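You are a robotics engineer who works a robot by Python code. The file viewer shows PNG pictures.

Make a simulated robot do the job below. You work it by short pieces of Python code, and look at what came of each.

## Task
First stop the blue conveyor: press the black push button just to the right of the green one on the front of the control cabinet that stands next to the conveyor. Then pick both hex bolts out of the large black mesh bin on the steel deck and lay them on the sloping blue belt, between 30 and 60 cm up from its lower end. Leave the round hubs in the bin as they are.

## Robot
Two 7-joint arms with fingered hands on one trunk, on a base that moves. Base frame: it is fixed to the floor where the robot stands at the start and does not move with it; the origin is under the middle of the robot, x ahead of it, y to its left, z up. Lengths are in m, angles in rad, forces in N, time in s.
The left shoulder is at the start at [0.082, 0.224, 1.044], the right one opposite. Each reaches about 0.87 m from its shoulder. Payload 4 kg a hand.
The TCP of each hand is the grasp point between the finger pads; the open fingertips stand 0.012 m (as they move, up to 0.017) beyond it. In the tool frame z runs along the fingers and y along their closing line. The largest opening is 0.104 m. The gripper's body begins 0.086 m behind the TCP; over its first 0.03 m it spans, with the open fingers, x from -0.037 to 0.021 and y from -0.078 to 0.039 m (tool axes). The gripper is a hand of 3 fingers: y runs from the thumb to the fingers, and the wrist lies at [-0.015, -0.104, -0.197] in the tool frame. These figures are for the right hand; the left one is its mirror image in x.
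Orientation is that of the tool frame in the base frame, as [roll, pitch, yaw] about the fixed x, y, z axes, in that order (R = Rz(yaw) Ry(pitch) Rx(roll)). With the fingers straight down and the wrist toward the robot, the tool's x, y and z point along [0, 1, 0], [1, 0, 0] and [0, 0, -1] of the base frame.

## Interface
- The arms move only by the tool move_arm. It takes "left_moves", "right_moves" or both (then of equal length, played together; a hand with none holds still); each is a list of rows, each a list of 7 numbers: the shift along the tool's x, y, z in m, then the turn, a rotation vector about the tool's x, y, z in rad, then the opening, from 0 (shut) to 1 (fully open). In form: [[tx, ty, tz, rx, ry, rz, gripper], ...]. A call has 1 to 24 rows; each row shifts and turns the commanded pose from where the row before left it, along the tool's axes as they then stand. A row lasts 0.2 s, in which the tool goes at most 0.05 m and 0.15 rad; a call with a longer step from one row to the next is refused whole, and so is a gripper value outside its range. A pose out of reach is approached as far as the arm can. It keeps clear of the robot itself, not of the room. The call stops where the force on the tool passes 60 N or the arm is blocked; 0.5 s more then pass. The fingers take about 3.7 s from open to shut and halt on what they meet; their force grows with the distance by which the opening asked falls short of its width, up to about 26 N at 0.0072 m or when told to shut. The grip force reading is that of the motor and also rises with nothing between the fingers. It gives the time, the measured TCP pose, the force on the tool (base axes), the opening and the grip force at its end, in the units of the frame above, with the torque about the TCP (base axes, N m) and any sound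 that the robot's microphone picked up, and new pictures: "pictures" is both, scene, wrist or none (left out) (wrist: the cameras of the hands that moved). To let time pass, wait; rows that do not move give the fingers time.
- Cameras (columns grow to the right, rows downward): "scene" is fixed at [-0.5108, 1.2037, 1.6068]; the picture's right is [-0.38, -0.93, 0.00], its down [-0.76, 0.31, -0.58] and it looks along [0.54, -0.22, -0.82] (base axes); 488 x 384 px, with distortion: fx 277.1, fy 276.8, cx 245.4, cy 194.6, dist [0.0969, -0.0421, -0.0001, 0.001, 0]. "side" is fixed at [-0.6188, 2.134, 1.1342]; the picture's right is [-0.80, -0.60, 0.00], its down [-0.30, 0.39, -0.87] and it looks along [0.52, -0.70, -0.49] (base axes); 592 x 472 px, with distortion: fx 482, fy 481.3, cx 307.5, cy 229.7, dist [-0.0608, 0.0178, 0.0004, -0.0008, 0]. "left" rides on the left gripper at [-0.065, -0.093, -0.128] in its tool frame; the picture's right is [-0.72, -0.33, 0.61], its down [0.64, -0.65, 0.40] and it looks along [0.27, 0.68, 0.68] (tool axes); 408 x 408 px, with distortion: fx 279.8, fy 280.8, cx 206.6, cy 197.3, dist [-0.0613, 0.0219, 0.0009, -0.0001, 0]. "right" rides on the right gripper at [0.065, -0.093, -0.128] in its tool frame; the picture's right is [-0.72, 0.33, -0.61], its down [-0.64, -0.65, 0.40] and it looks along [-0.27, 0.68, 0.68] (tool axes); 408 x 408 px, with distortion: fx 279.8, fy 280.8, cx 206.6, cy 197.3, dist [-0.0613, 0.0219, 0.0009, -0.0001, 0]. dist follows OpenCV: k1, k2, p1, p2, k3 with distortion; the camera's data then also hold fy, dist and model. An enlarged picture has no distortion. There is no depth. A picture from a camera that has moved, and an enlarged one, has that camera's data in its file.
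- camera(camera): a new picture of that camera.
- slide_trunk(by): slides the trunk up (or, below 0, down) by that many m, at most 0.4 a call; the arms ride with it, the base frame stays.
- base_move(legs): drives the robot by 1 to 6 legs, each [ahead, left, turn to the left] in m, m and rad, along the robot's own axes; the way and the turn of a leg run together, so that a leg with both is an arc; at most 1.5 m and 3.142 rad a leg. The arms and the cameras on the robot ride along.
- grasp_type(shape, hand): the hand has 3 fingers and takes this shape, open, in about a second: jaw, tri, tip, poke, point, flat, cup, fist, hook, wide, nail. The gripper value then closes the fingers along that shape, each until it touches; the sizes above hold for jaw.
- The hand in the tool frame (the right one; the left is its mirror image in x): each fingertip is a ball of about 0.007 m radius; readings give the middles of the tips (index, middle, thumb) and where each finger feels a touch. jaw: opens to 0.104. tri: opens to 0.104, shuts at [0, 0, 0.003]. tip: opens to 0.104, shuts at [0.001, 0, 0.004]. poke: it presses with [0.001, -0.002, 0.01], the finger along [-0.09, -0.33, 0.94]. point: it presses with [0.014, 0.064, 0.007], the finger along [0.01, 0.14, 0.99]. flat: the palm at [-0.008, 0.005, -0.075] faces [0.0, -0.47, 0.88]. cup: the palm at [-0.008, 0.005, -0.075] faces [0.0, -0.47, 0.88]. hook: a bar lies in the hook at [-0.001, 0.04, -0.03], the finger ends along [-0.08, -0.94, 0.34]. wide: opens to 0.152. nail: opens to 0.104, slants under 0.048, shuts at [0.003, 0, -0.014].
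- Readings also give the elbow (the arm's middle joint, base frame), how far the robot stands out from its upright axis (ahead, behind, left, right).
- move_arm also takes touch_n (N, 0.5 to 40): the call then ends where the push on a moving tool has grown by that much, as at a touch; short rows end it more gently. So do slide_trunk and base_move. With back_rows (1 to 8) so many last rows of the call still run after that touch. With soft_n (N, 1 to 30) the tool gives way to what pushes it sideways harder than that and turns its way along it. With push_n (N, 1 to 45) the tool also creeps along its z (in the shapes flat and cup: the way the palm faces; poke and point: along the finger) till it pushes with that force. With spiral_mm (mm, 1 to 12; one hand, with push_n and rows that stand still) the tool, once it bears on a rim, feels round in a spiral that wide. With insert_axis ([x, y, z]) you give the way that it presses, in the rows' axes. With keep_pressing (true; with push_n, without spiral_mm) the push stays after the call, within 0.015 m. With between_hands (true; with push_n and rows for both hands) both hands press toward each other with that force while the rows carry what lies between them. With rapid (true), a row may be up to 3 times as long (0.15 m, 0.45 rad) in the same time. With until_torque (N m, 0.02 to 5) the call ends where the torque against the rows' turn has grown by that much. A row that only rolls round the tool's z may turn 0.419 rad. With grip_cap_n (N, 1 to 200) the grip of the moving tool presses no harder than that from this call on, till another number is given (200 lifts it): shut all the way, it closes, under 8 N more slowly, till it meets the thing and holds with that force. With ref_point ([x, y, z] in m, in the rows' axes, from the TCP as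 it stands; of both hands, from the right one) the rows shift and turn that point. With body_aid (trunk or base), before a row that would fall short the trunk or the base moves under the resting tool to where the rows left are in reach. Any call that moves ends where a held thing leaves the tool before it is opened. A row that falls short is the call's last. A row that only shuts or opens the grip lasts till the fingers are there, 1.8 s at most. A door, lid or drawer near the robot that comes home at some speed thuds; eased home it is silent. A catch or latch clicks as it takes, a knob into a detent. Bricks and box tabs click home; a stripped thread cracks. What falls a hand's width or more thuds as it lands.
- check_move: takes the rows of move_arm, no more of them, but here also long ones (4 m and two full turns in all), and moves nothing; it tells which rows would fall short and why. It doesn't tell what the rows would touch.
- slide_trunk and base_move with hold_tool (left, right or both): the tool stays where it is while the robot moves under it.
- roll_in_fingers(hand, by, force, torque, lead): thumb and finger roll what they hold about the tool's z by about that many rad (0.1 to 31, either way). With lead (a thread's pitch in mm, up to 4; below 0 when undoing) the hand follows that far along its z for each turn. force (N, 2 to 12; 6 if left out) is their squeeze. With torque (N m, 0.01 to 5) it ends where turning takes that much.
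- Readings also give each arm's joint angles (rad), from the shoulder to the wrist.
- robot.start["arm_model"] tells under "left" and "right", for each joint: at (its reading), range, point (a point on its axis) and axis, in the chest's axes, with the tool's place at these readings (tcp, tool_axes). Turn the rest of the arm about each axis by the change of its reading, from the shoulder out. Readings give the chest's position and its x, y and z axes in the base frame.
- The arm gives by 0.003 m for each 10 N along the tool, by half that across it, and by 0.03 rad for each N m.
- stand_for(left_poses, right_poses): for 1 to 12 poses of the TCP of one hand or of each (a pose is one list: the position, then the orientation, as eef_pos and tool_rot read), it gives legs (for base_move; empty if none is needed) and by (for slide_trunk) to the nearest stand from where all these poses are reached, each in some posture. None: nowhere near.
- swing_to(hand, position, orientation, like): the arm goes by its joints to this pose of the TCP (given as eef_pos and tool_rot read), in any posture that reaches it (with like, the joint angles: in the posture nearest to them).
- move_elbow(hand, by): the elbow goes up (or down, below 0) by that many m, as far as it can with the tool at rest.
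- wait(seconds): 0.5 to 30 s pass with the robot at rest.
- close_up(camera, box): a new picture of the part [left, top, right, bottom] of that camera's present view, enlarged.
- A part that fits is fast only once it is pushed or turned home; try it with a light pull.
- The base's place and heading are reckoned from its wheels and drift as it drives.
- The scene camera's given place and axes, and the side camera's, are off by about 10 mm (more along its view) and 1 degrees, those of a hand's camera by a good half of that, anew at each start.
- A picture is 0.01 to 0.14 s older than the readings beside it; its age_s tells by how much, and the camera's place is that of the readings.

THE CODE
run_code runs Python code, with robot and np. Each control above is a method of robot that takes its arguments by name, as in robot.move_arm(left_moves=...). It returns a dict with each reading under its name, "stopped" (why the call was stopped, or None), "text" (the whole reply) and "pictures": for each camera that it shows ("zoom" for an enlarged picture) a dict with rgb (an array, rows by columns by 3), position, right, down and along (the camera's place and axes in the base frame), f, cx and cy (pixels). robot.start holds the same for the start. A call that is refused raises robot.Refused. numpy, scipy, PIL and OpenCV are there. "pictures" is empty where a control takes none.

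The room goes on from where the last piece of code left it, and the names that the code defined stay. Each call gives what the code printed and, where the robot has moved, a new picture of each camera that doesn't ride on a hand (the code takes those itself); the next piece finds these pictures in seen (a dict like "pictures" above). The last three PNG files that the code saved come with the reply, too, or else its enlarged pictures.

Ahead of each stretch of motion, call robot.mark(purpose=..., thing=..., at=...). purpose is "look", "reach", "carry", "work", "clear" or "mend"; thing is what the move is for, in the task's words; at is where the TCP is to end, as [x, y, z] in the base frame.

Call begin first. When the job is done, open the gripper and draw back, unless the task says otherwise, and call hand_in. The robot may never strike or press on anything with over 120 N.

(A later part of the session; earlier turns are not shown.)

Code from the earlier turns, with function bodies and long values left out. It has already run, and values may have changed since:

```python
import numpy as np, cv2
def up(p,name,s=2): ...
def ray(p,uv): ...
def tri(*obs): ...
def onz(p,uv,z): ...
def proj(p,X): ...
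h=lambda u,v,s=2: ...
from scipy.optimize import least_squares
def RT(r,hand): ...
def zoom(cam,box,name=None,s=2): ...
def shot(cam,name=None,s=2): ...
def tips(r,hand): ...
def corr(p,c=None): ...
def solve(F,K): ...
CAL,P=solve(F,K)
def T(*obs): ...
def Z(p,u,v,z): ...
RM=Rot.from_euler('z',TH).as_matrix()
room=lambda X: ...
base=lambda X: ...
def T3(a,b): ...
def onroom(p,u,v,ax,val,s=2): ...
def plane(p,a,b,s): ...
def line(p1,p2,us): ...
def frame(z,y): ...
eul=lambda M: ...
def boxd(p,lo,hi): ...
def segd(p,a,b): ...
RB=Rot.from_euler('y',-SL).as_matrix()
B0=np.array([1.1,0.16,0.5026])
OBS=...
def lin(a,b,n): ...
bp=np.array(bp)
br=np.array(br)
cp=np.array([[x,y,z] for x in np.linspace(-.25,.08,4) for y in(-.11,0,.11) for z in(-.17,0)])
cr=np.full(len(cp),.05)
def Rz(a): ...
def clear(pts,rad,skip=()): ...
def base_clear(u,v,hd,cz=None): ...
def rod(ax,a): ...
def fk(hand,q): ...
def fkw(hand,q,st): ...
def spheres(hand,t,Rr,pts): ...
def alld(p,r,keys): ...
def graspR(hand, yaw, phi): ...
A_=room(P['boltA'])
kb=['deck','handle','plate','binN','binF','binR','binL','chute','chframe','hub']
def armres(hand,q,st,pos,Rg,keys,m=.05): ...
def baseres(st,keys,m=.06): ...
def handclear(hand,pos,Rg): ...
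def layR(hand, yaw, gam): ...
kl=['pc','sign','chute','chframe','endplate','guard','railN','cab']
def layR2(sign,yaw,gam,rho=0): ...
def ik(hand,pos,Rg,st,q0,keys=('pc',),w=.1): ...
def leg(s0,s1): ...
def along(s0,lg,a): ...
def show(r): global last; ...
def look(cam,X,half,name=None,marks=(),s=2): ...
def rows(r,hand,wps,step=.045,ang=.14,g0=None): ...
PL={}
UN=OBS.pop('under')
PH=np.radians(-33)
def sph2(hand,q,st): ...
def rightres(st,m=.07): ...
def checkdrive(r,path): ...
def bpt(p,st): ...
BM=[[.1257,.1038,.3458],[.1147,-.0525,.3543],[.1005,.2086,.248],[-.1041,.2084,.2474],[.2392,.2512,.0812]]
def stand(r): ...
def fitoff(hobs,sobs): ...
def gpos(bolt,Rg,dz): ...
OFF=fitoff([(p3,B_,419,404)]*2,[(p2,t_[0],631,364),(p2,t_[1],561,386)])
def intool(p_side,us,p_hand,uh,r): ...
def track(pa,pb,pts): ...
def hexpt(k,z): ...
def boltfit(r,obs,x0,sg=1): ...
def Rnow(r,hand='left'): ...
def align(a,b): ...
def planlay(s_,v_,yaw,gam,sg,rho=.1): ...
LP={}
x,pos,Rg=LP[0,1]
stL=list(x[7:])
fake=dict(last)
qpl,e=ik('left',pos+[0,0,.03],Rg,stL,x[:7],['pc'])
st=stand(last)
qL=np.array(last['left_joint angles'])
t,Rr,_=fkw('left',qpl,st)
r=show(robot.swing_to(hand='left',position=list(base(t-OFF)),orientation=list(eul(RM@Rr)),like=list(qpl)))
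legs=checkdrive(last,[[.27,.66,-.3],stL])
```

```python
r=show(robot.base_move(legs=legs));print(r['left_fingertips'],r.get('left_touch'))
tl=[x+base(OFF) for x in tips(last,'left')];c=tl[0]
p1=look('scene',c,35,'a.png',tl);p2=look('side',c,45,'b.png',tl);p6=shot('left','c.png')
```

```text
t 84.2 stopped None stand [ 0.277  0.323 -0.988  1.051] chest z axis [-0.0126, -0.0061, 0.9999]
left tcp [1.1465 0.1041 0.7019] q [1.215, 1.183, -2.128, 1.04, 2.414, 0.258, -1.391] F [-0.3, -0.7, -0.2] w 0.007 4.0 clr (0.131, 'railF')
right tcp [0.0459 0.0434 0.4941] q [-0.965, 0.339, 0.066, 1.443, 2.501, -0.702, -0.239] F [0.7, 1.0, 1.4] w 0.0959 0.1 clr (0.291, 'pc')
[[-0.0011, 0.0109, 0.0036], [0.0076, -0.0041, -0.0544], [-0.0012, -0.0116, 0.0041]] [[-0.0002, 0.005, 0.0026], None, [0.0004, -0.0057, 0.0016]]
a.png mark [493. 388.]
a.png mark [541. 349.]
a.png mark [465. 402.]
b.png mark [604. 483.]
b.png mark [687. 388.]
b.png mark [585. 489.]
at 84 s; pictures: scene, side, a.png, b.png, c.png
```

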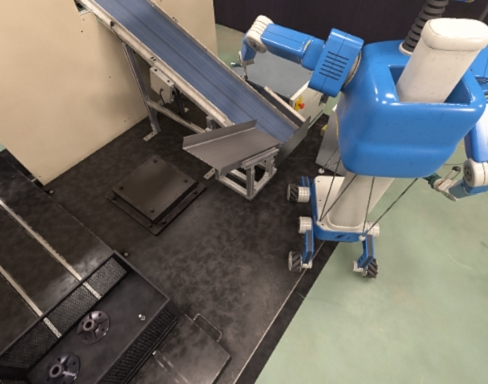

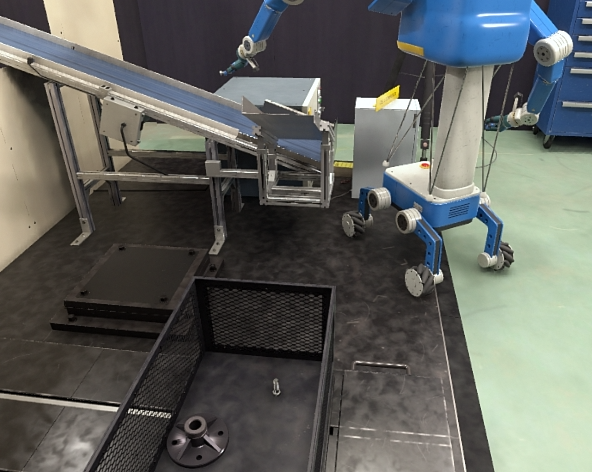

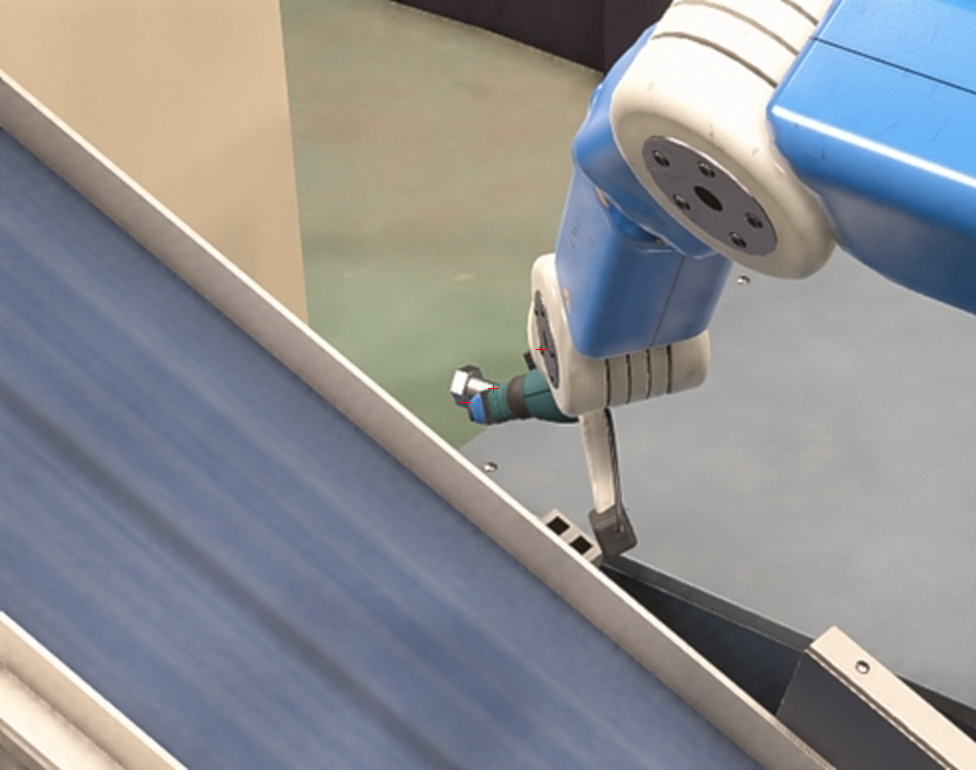

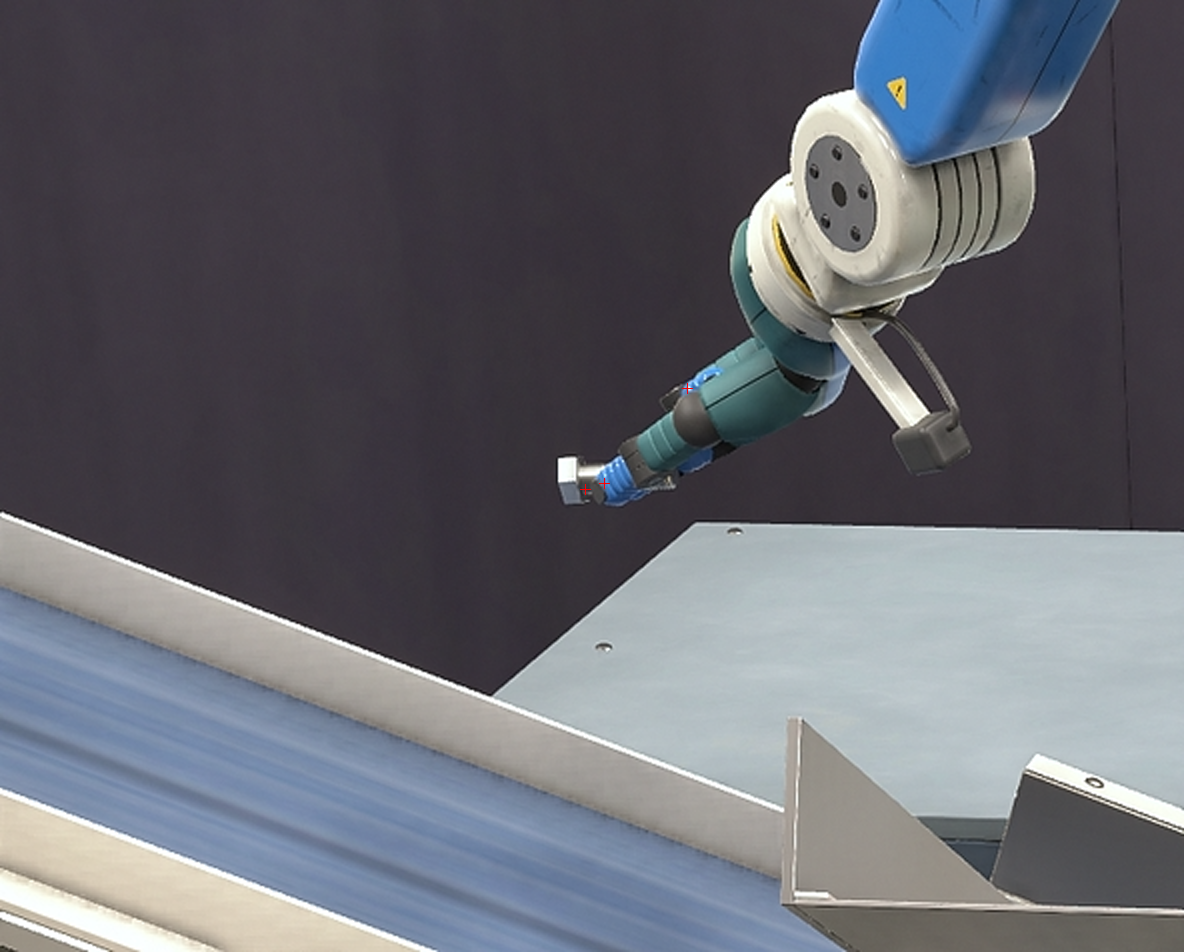

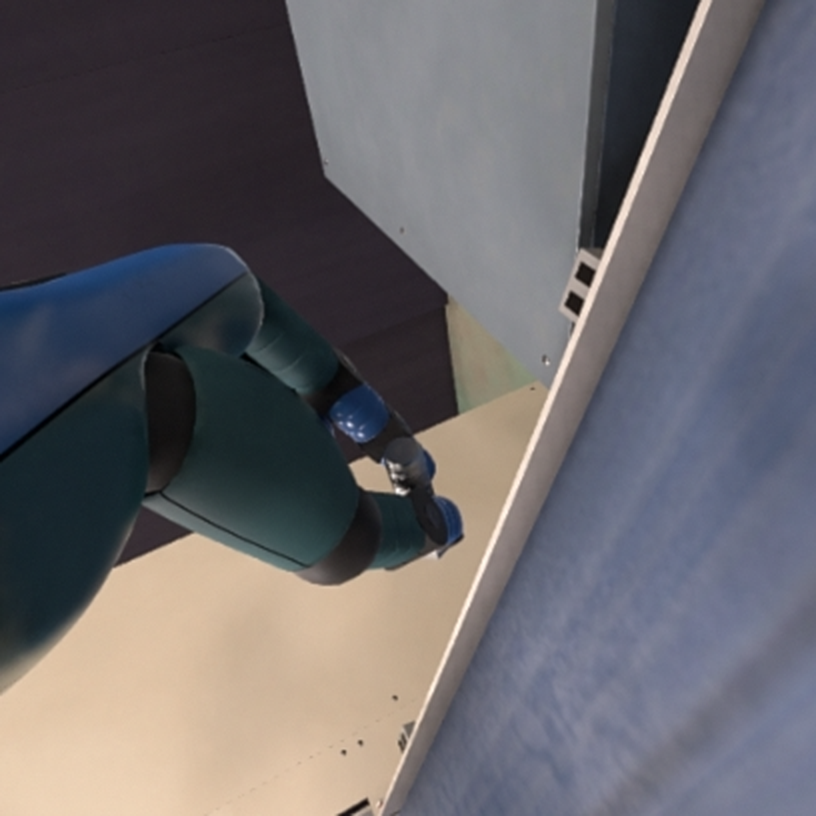

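```python
t_=tips(last,'left');Rm,t=RT(last,'left')
hc=t+Rm@(np.array([0,0,.003])+.0218*np.array([.48,0,.877]))
scr,e=T((p1,490,467),(p2,604,647));scr2,e2=T((p1,743,280),(p2,735,531));print(room(scr),e,room(scr2),e2)
OFF=fitoff([(p6,room(P['cab trb']),326,178)],[(p1,t_[2],483,408),(p2,t_[2],612,490),(p1,hc,464,384),(p2,hc,571,480)])
def shifted(p):
    q=dict(p);q['position']=p['position']+base(OFF);return q
print('far belt edge');pe=plane(shifted(p6),(765,0),(404,812),2)
line(pe,plane(p2,(0,587),(780,880),2),[1.0,1.1,1.15,1.2]);line(pe,plane(p1,(0,128),(760,769),2),[1.0,1.1,1.15,1.2])
beltc=lambda X:((np.array(X)-B0)@RB).round(4)
print('tcp in belt axes',beltc(room(t)+OFF))
st=stand(last);st[3]-=.135;print([clear(*sph2(hh,last[hh+'_joint angles'],st),skip=['belt']) for hh in('left','right')])
```

```text
[1.1723 0.0627 0.628 ] [0.0068, 0.0068] [ 1.18   -0.1884  0.622 ] [0.0064, 0.0064]
[-0.006  -0.0094  0.0001] [ 0.1 -2.2 -0.2 -0.7  0.3 -1.8  1.4  1.7  0.5  1.4  0. ]
far belt edge
[1.     0.0091 0.4689]
[1.1    0.0109 0.5048]
[1.15   0.0118 0.5228]
[1.2    0.0127 0.5408]
[ 1.     -0.0189  0.4291]
[ 1.1    -0.01    0.4751]
[ 1.15   -0.0055  0.4982]
[ 1.200e+00 -1.100e-03  5.212e-01]
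tcp in belt axes [ 0.1051 -0.0653  0.1742]
[(0.031, 'railF'), (0.263, 'pc')]
at 84 s; pictures: none, as the robot has not moved
```

```python
r=show(robot.slide_trunk(by=-.14))
Rg=layR2(-1,np.radians(-3),np.radians(47),.08)
b=beltc(room(last['left_eef_pos'])+OFF);print(b)
lp=lambda s_,v_,n_,Rg: B0+RB@[s_,v_,n_]-OFF-Rg@[0,0,.003]
st=stand(last);q,e=ik('left',lp(.05,-.06,.009,Rg)+OFF,Rg,st,last['left_joint angles'],['pc']);p,r_=spheres('left',*fkw('left',q,st));print(q.round(2),e,clear(p,r_),clear(p,r_,skip=['belt']),clear(p[-1:],r_[-1:]))
rw=rows(last,'left',[(lp(.05,-.06,.024,Rg),Rg,0,4)],g0=0)
print(robot.check_move(left_moves=rows(last,'left',[(lp(.05,-.06,.024,Rg),Rg,0,4),(lp(.05,-.06,.006,Rg),Rg,0,4)],g0=0))['text'])
p2=look('side',np.array(last['left_eef_pos'])+base(OFF),40,'b.png')
```

```text
t 86.5 stopped None stand [ 0.266  0.323 -0.988  0.911] chest z axis [-0.0125, -0.0061, 0.9999]
left tcp [1.1489 0.1034 0.562 ] q [1.222, 1.187, -2.136, 1.051, 2.426, 0.265, -1.4] F [0.1, 0.0, -0.2] w 0.0069 3.9 clr (0.03, 'railF')
right tcp [0.0466 0.0426 0.3541] q [-0.965, 0.339, 0.068, 1.44, 2.503, -0.707, -0.239] F [-0.1, -0.4, 0.0] w 0.0959 0.0 clr (0.302, 'pc')
[ 0.0604 -0.066   0.0416]
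[ 1.17  1.15 -2.17  1.09  2.51  0.5  -1.5 ] 0.0 (0.015, 'belt') (0.03, 'railF') (0.047, 'belt')
every row is in reach
left fingertips at the last pose, as now bent (base frame): [[0.947, 0.657, 0.522], [0.9, 0.644, 0.558], [0.937, 0.676, 0.525]]
at 86 s; pictures: scene, side, b.png
```

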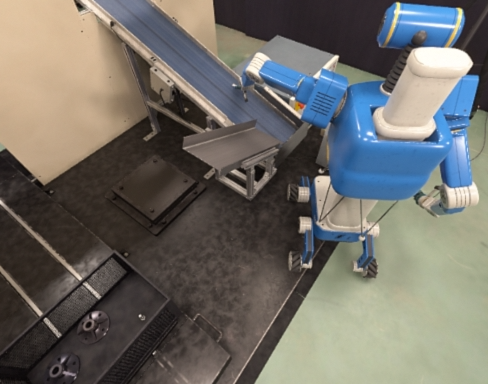

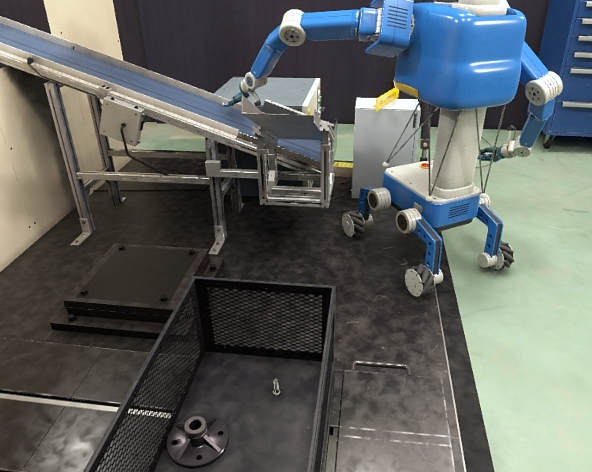

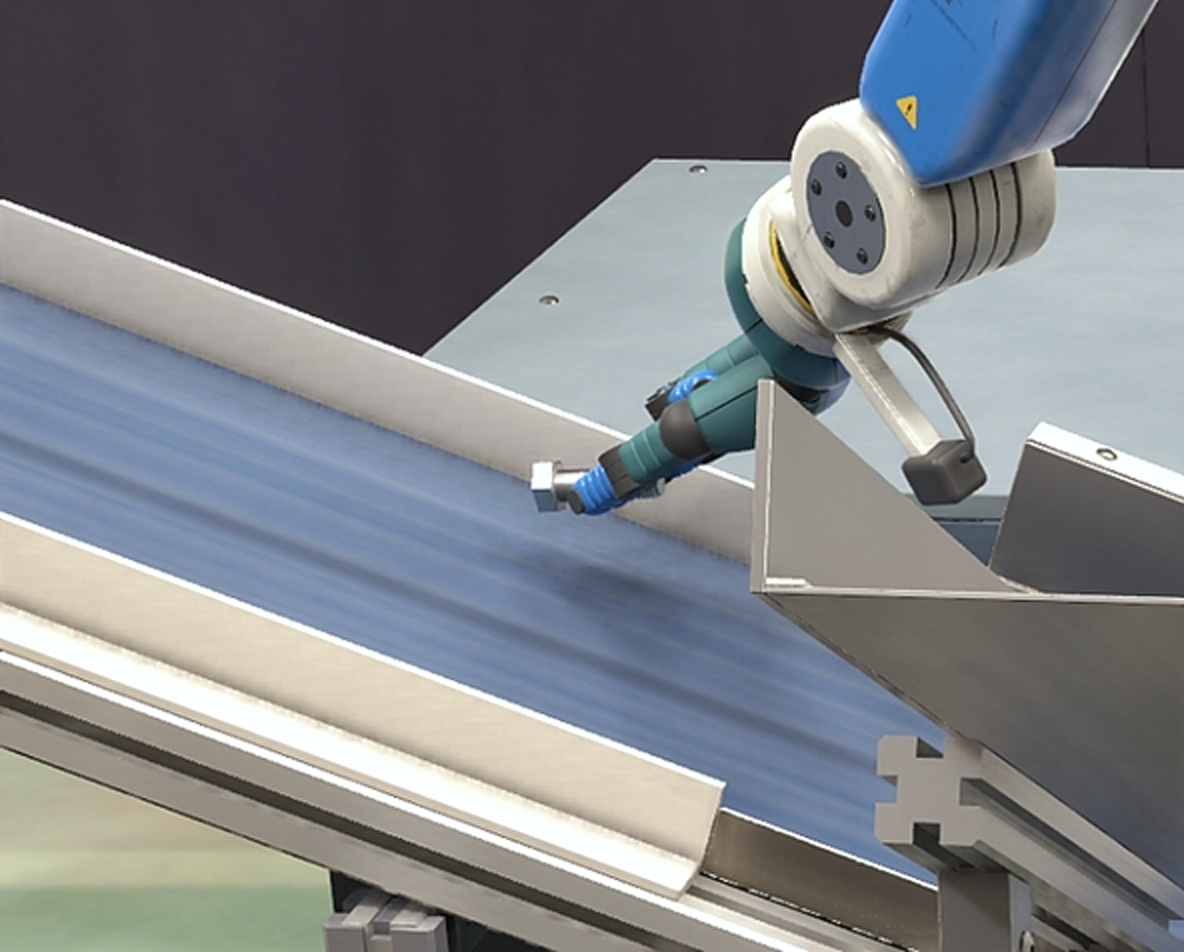

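```python
rw=rows(last,'left',[(lp(.05,-.06,.022,Rg),Rg,0,4),(lp(.05,-.06,.006,Rg),Rg,0,7)],g0=0)
r=show(robot.move_arm(left_moves=rw,touch_n=3));print(r['left_fingertips'],r.get('left_touch'))
print([beltc(room(x)+OFF) for x in tips(last,'left')])
c=np.array(last['left_eef_pos'])+base(OFF)
p2=look('side',c,25,'b.png');p1=look('scene',c,25,'a.png');p6=zoom('left',[140,160,290,310],'c.png')
```

```text
t 89.0 stopped stopped in row 10 (left hand): the force on the tool changed by as much as was asked; the commanded pose now lies on the row's line, as far along as the tool got stand [ 0.266  0.323 -0.988  0.91 ] chest z axis [-0.0128, -0.0062, 0.9999]
left tcp [1.1427 0.1087 0.5326] q [1.124, 1.131, -2.121, 1.035, 2.461, 0.463, -1.466] F [0.4, -0.7, -0.1] w 0.0086 4.6 clr (0.003, 'belt')
right tcp [0.0465 0.042  0.354 ] q [-0.969, 0.342, 0.068, 1.447, 2.501, -0.703, -0.236] F [-0.5, 0.1, 1.2] w 0.0959 0.0 clr (0.302, 'pc')
[[-0.0011, 0.0109, 0.0036], [0.0079, -0.0028, -0.0562], [0.0001, -0.0106, 0.0033]] [[-0.0008, 0.004, 0.0036], None, [0.0006, -0.0046, 0.0015]]
[array([ 0.0458, -0.0714,  0.0118]), array([ 0.0123, -0.06  ,  0.0627]), array([ 0.0476, -0.0501,  0.0145])]
at 89 s; pictures: scene, side, b.png, a.png, c.png
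```

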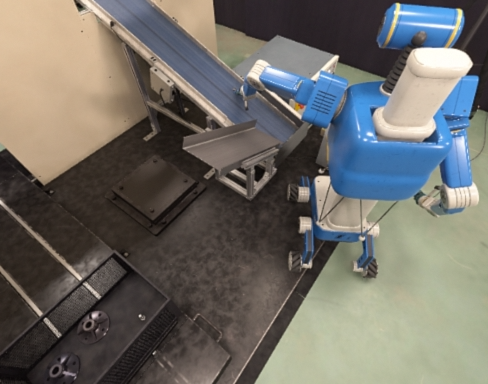

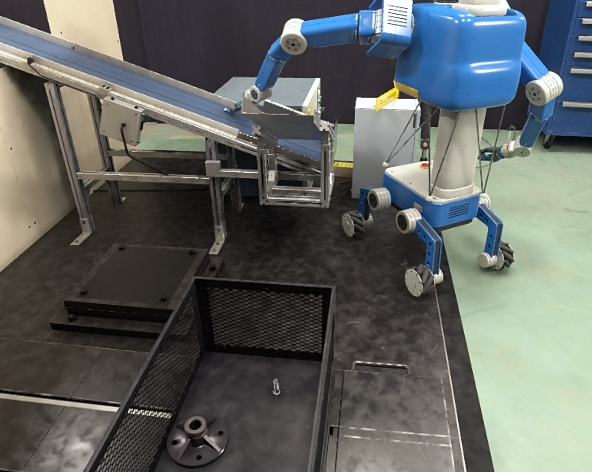

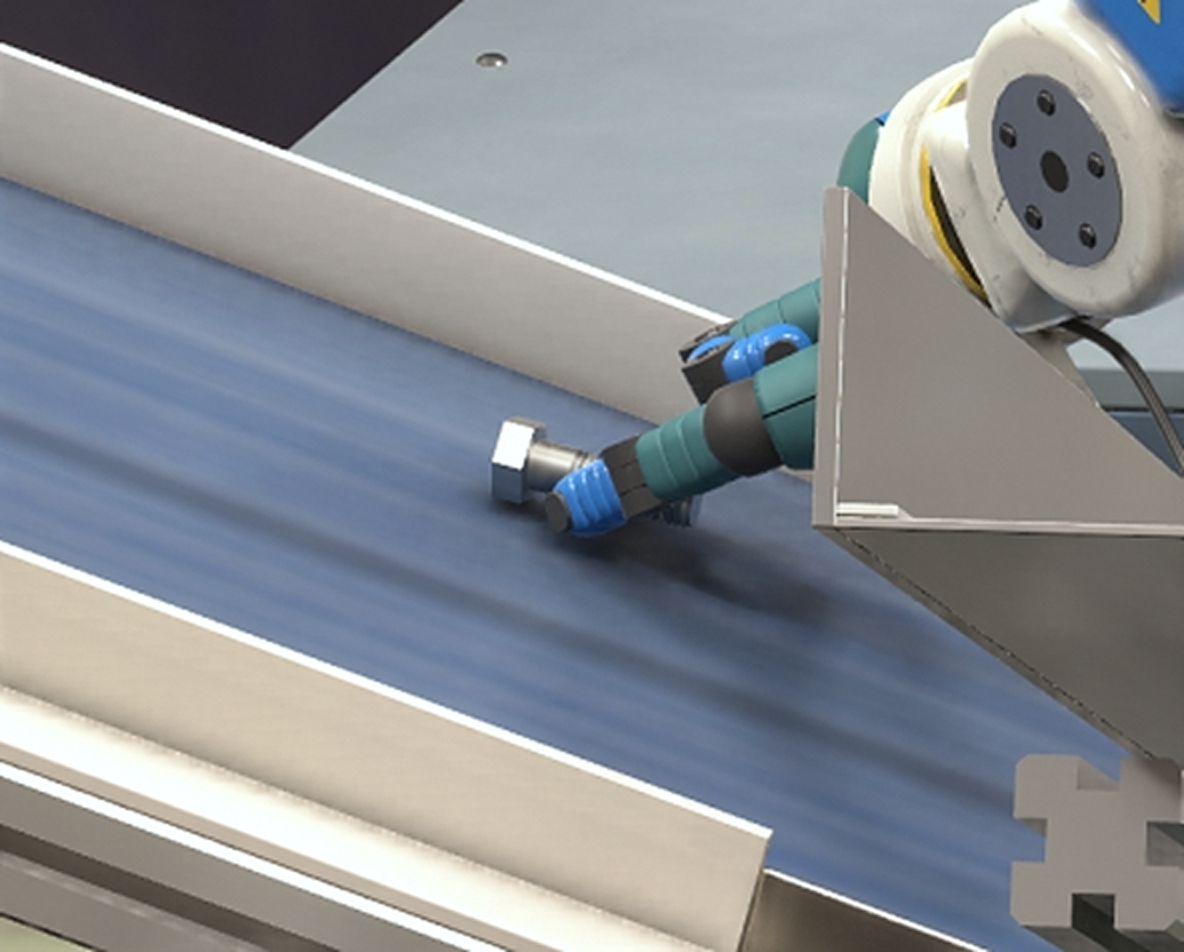

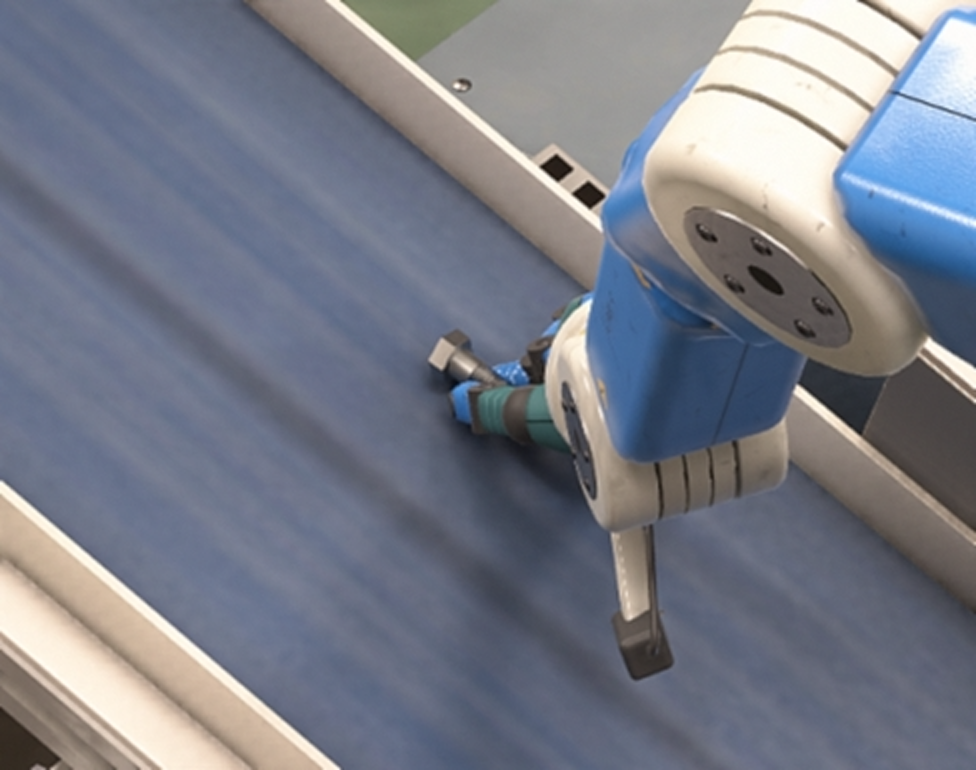

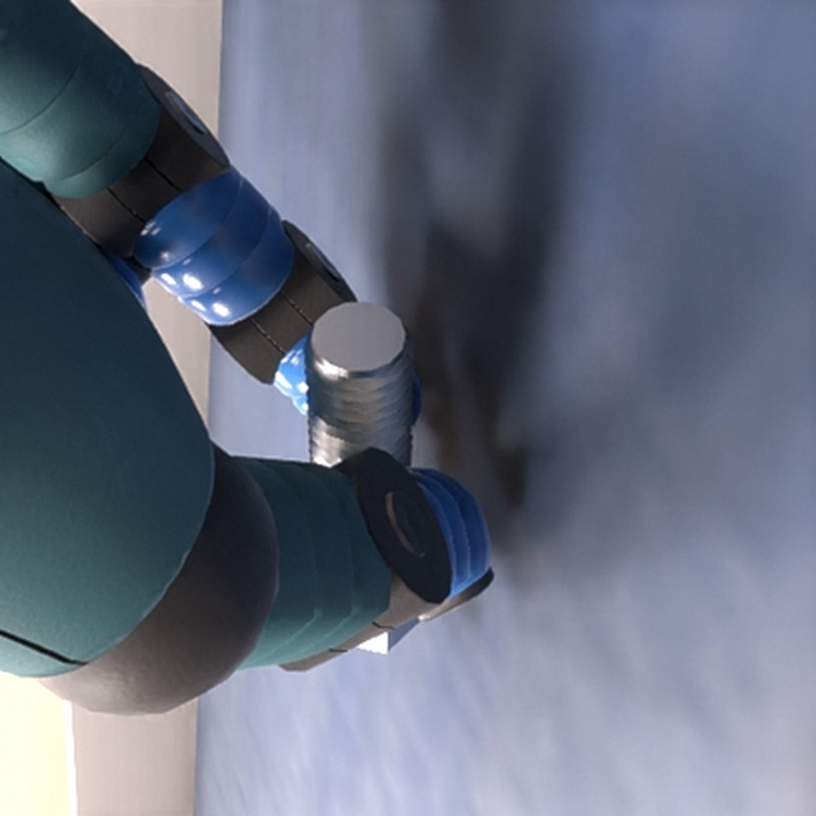

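```python
tcp=room(last['left_eef_pos'])
robot.mark(purpose='clear',thing='first hex bolt on the blue belt',at=[float(v) for v in base(tcp+[0,0,.17])])
r=show(robot.move_arm(left_moves=rows(last,'left',[(tcp,None,.15,3),(tcp,None,.3,2),(tcp+RB@[0,0,.035],None,.38,3)],g0=.06)));print(r.get('heard'))
p2=look('side',c,25,'b.png');p1=look('scene',c,25,'a.png');p6=shot('left','c.png')
```

```text
t 91.8 stopped None stand [ 0.266  0.323 -0.988  0.91 ] chest z axis [-0.0126, -0.0061, 0.9999]
left tcp [1.1319 0.1097 0.5641] q [1.229, 1.222, -2.168, 1.203, 2.567, 0.487, -1.595] F [0.8, -0.2, -0.1] w 0.0399 0.1 clr (0.037, 'belt')
right tcp [0.0465 0.0421 0.3539] q [-0.969, 0.342, 0.068, 1.447, 2.501, -0.703, -0.236] F [0.5, -0.2, 0.8] w 0.0959 0.1 clr (0.302, 'pc')
None
at 92 s; pictures: scene, side, b.png, a.png, c.png
```

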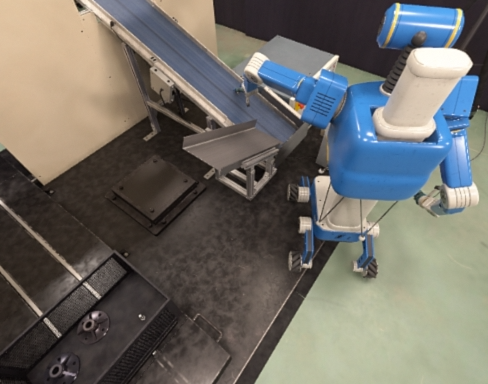

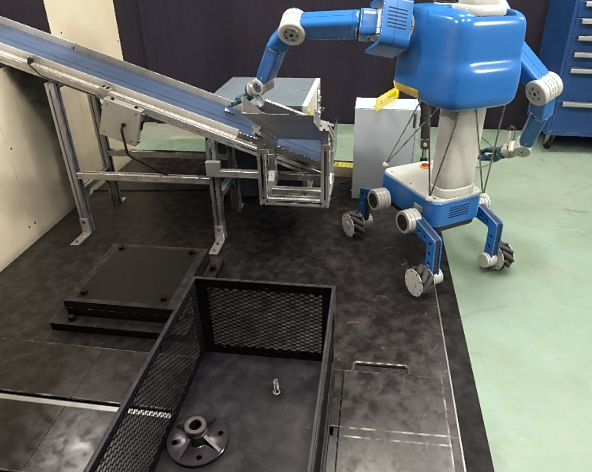

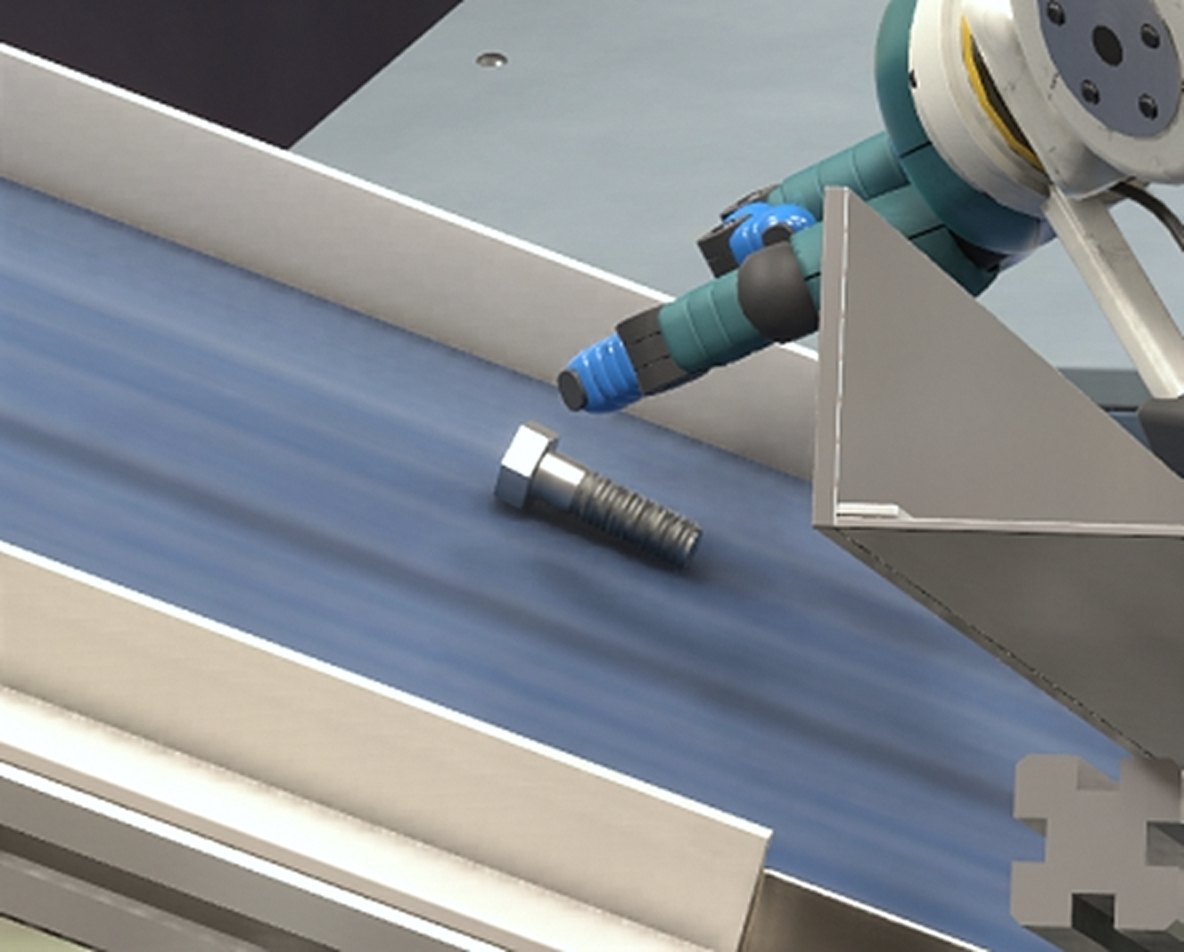

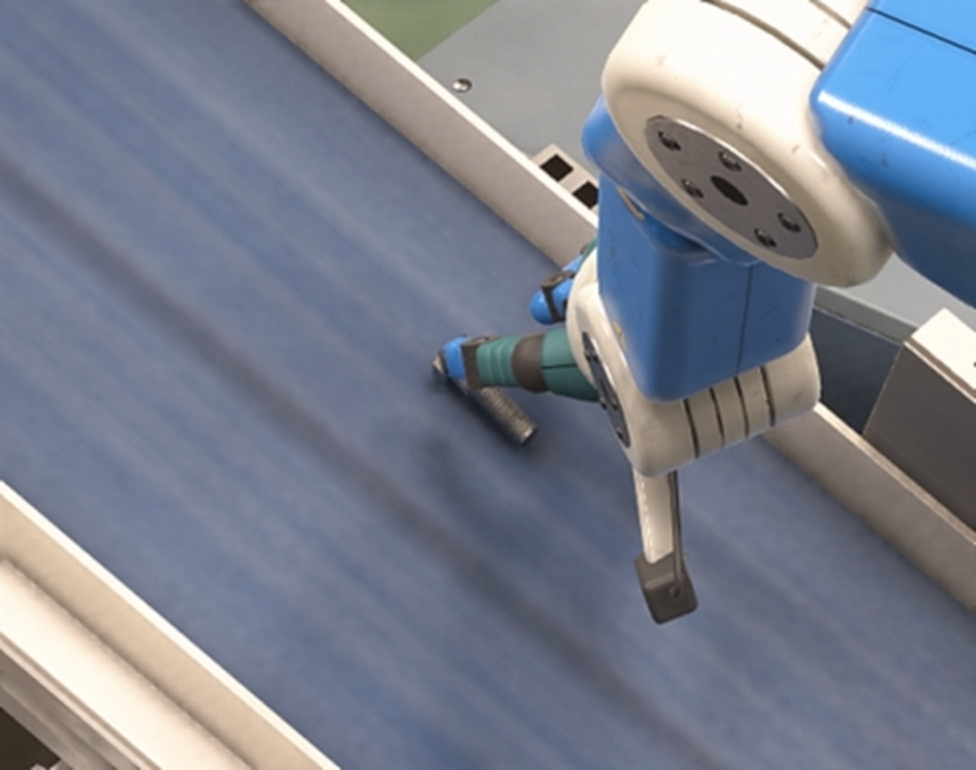

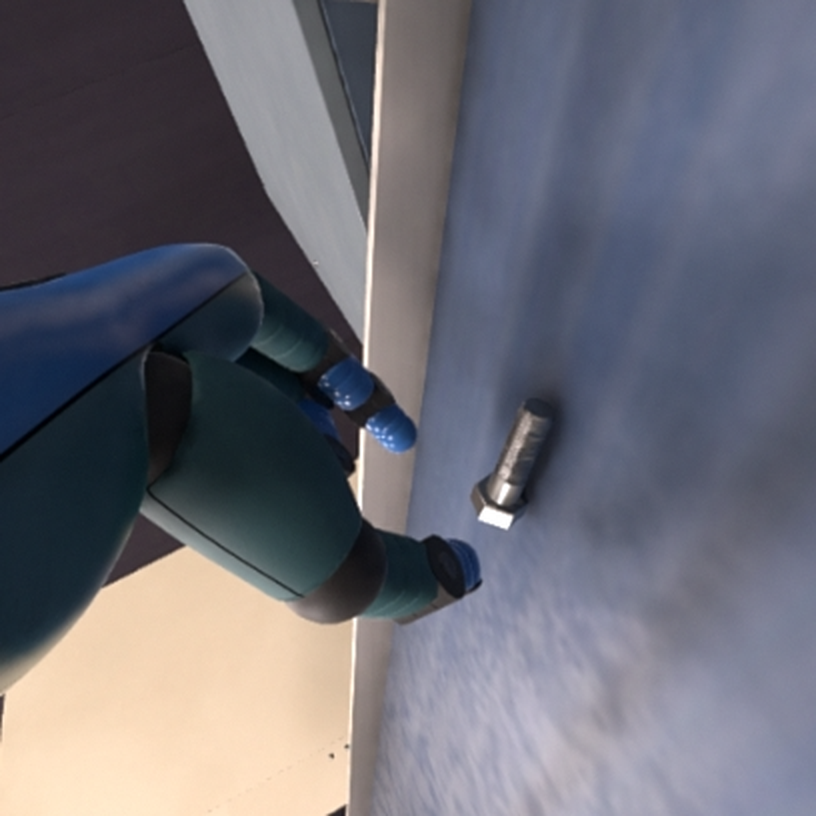

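```python
cbelt=c;ref1=p2
print('tip',beltc(room(T((p1,528,436),(p2,692,549))[0])))
stA=[.405,.902,-.052,.78]
fake=dict(last);fake['chest position']=[0,0,1.065]
legs=checkdrive(fake,[[.28,.66,-.3],stA])
robot.mark(purpose='reach',thing='second hex bolt in the black mesh bin',at=[float(v) for v in base(A_-OFF-[0,0,.02])])
r=show(robot.slide_trunk(by=.155))
```

```text
tip [ 0.0221 -0.0588  0.009 ]
[-0.195  0.284  0.688] (0.082, 'chframe') [(0.04, 'chute'), (0.218, 'pc')]
[0.081 0.261 0.248] (0.08, 'chframe') [(0.202, 'chute'), (0.083, 'chframe')]
t 94.2 stopped None stand [ 0.266  0.323 -0.988  1.065] chest z axis [-0.0126, -0.006, 0.9999]
left tcp [1.1314 0.1104 0.7185] q [1.222, 1.216, -2.161, 1.187, 2.559, 0.48, -1.587] F [0.1, 0.0, -0.3] w 0.0399 0.0 clr (0.128, 'chframe')
right tcp [0.0468 0.0436 0.5093] q [-0.965, 0.339, 0.065, 1.447, 2.501, -0.698, -0.237] F [-0.4, 0.2, 0.2] w 0.0959 0.1 clr (0.299, 'pc')
at 94 s; pictures: scene, side
```

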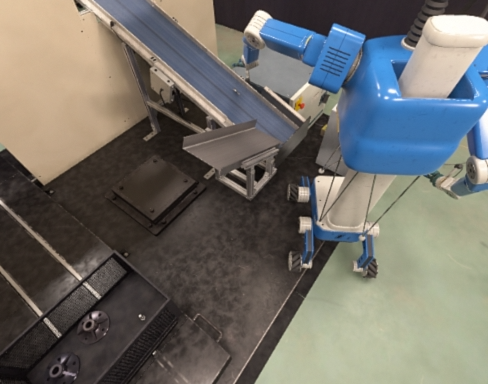

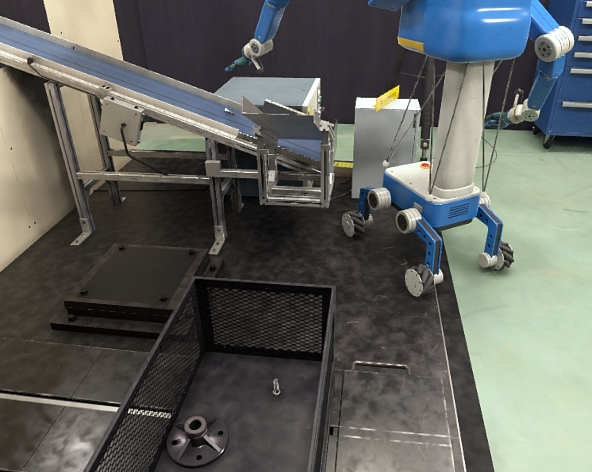

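```python
def bestmid(r,goal):
    s0=stand(r);best=None
    loc=[sph2(hh,r[hh+'_joint angles'],[0,0,0,s0[3]]) for hh in('left','right')]
    pts=np.vstack([bp,cp+[0,0,s0[3]],loc[0][0],loc[1][0]]);rad=np.r_[br,cr,loc[0][1],loc[1][1]]
    for u in(.27,.29,.31,.33):
      for v in(.5,.55,.6,.65,.7):
        for hd in(-.6,-.5,-.4,-.3,-.2):
            m=[u,v,hd,s0[3]]
            ss=[along(s0,leg(s0,m),a) for a in np.linspace(.1,1,14)]+[along(m,leg(m,goal),a) for a in np.linspace(.05,.9,14)]
            p=np.vstack([pts@Rz(s[2]).T+[s[0],s[1],0] for s in ss])
            c=alld(p,np.tile(rad,len(ss)),['pc','chute','chframe','handle','deck','endplate','railN']).min()
            if best is None or c>best[0]:best=(c,m[:3])
    print(best);return best[1]
m=bestmid(last,stA);legs=checkdrive(last,[m,stA])
```

```text
(np.float64(0.07166054579463518), [0.31, 0.7, -0.6])
[-0.239  0.298  0.388] (0.079, 'chframe') [(0.072, 'chute'), (0.253, 'pc')]
[0.026 0.225 0.548] (0.079, 'chframe') [(0.102, 'chute'), (0.081, 'chframe')]
at 94 s; pictures: none, as the robot has not moved
```

```python
r=show(robot.base_move(legs=legs))
st=stand(last);mk=[bpt(p,st) for p in BM]
p1=look('scene',bpt([.05,0,.25],st),65,'a.png',mk);p2=look('side',bpt([.05,0,.25],st),110,'b.png',mk);p3=look('side',cbelt,25,'c.png')
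```

```text
t 98.7 stopped None stand [ 0.414  0.911 -0.051  1.065] chest z axis [-0.0095, -0.0068, 0.9999]
left tcp [1.1069 1.483  0.7196] q [1.25, 1.218, -2.18, 1.215, 2.604, 0.492, -1.632] F [1.1, -0.5, 0.7] w 0.0399 0.1 clr (0.242, 'binF')
right tcp [0.5204 0.5662 0.5088] q [-0.955, 0.351, 0.065, 1.433, 2.505, -0.705, -0.225] F [0.8, 0.3, 0.3] w 0.0959 0.1 clr (0.112, 'chframe')
a.png mark [332. 387.]
a.png mark [472. 250.]
a.png mark [276. 548.]
a.png mark [469. 727.]
a.png mark [156. 535.]
b.png mark [479. 436.]
b.png mark [515. 309.]
b.png mark [496. 653.]
b.png mark [816. 689.]
b.png mark [279. 857.]
at 99 s; pictures: scene, side, a.png, b.png, c.png
```

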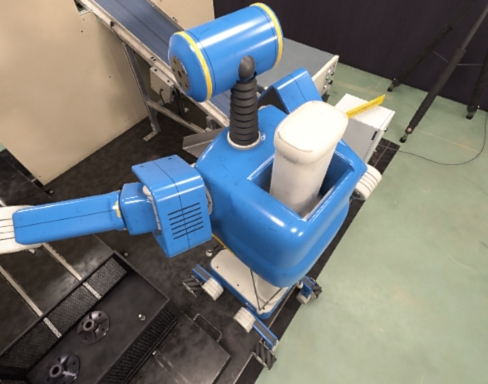

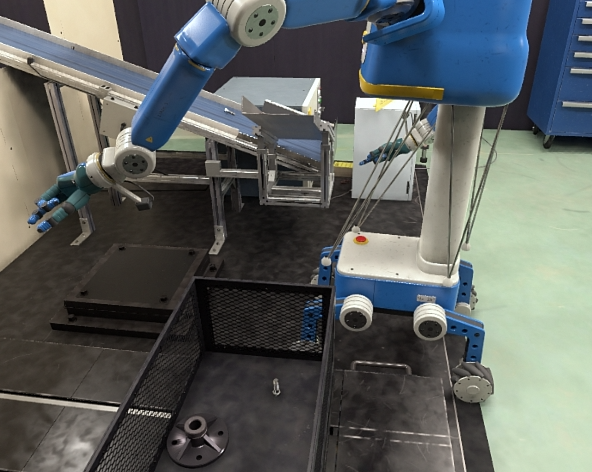

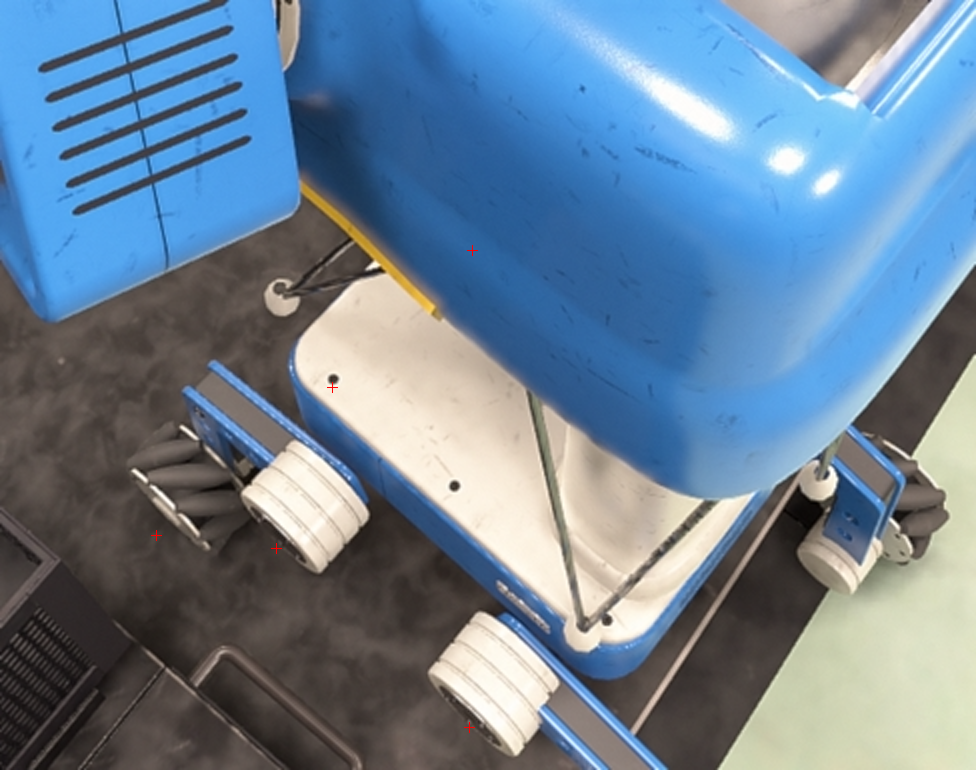

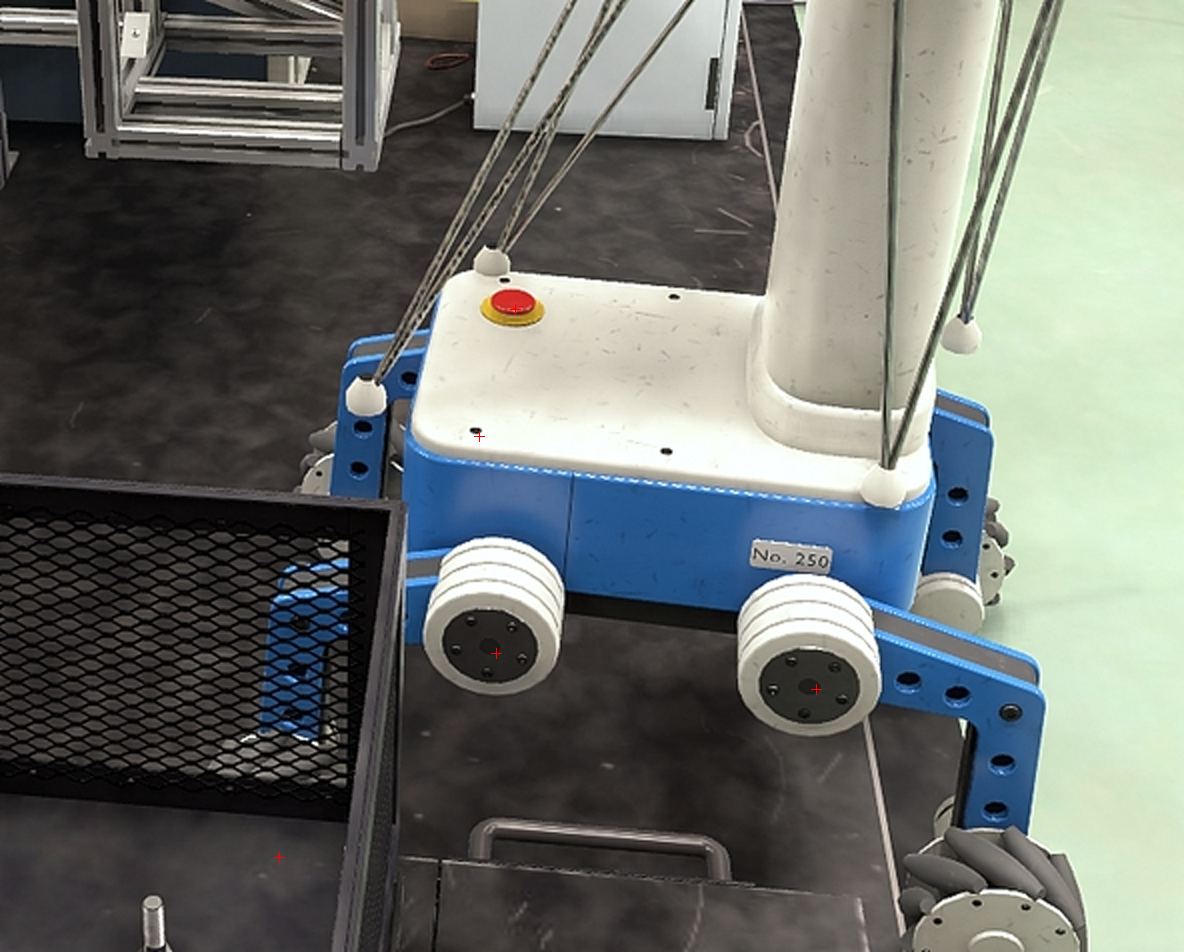

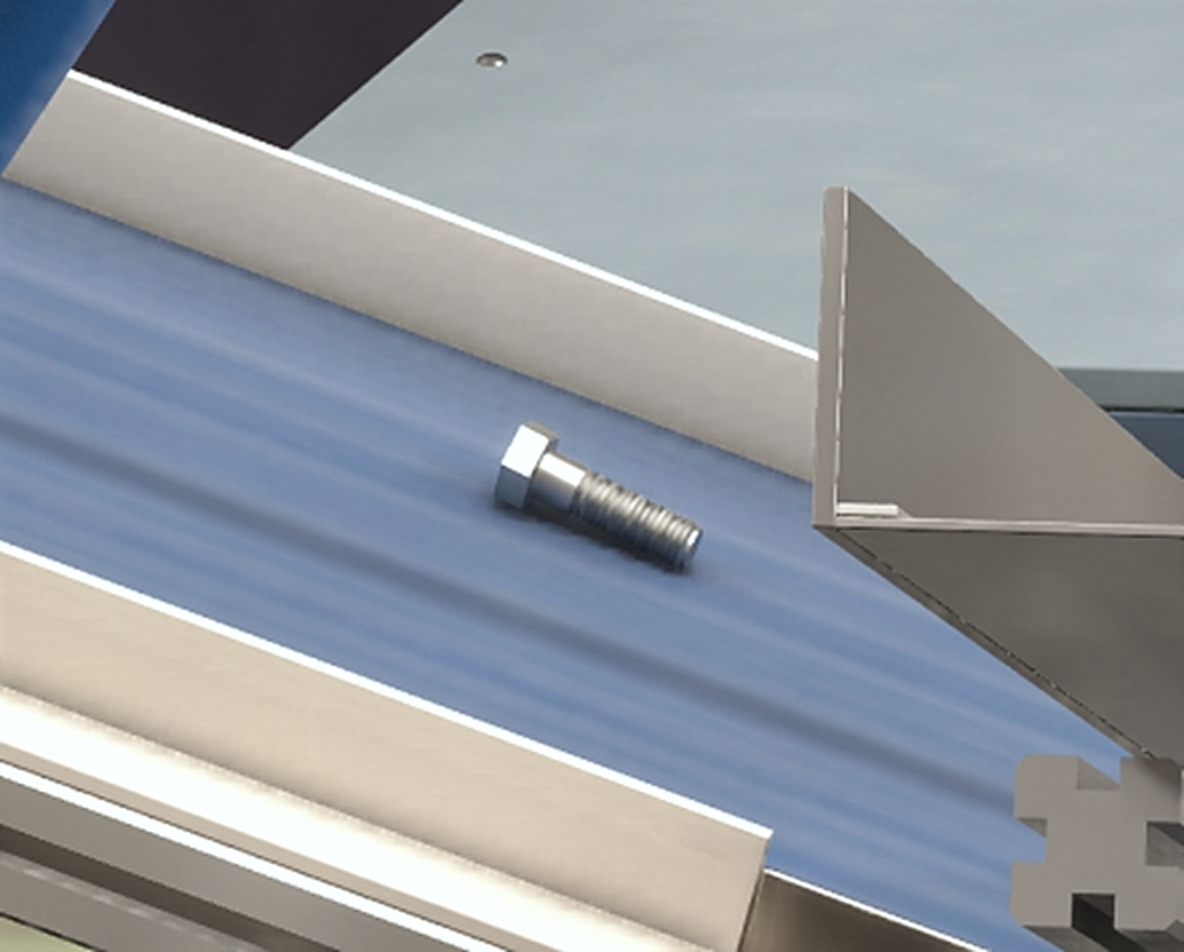

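```python
X,e=T((p1,333,379),(p2,475,430));d=room(X)-room(mk[0]);print(d,e)
OFF=OFF+[d[0]+.004,d[1]+.002,0];OFF[2]=-.001;print(OFF)
st=stand(last);RgA=graspR('left',np.radians(-75),PH);stg=st[:3]+[.775]
qg,e=ik('left',A_-[0,0,.02],RgA,stg,PL['A'][:7],kb);print(qg.round(2),e,clear(*spheres('left',*fkw('left',qg,stg))))
qh,e=ik('left',A_+[0,0,.035],RgA,stg,qg,kb);print(qh.round(2),e,clear(*spheres('left',*fkw('left',qh,stg))))
qL=np.array(last['left_joint angles']);c=min(clear(*sph2('left',qL*(1-a)+qh*a,st)) for a in np.linspace(0,1,21));print(c)
if c[0]>.045 and qg[3]>.55:
    pos=gpos(A_,RgA,.035+st[3]-.775)
    r=show(robot.swing_to(hand='left',position=list(base(pos)),orientation=list(eul(RM@RgA)),like=list(qh)))
    tl=[x+base(OFF) for x in tips(last,'left')]
    p2=look('side',tl[0],60,'b.png',tl);p3=look('left',base(A_-OFF),150,'c.png',[base(A_-OFF)])
    st=stand(last);st[3]=.775;print([clear(*sph2(hh,last[hh+'_joint angles'],st)) for hh in('left','right')])
```

```text
[ 0.0032 -0.0052  0.0015] [0.0001, 0.0001]
[ 0.00124692 -0.01264256 -0.001     ]
[ 0.19  1.09 -0.84  0.92  2.17 -1.42 -1.7 ] 0.0 (0.058, 'binN')
[ 0.13  1.26 -0.8   1.17  2.23 -1.4  -1.6 ] 0.0 (0.059, 'binR')
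(0.063, 'binF')
t 101.6 stopped None stand [ 0.421  0.907 -0.053  1.065] chest z axis [-0.0101, -0.0073, 0.9999]
left tcp [0.7088 1.3694 0.5824] q [0.134, 1.22, -0.747, 1.115, 2.178, -1.445, -1.58] F [-0.3, -0.3, -0.7] w 0.0399 0.0 clr (0.152, 'binR')
right tcp [0.5202 0.5659 0.5087] q [-0.955, 0.353, 0.065, 1.433, 2.505, -0.703, -0.223] F [-0.5, -0.3, -0.2] w 0.0959 0.0 clr (0.106, 'chframe')
b.png mark [598. 482.]
b.png mark [455. 435.]
b.png mark [606. 597.]
c.png mark [406. 696.]
[(0.053, 'binF'), (0.158, 'chframe')]
at 102 s; pictures: scene, side, b.png, c.png
```

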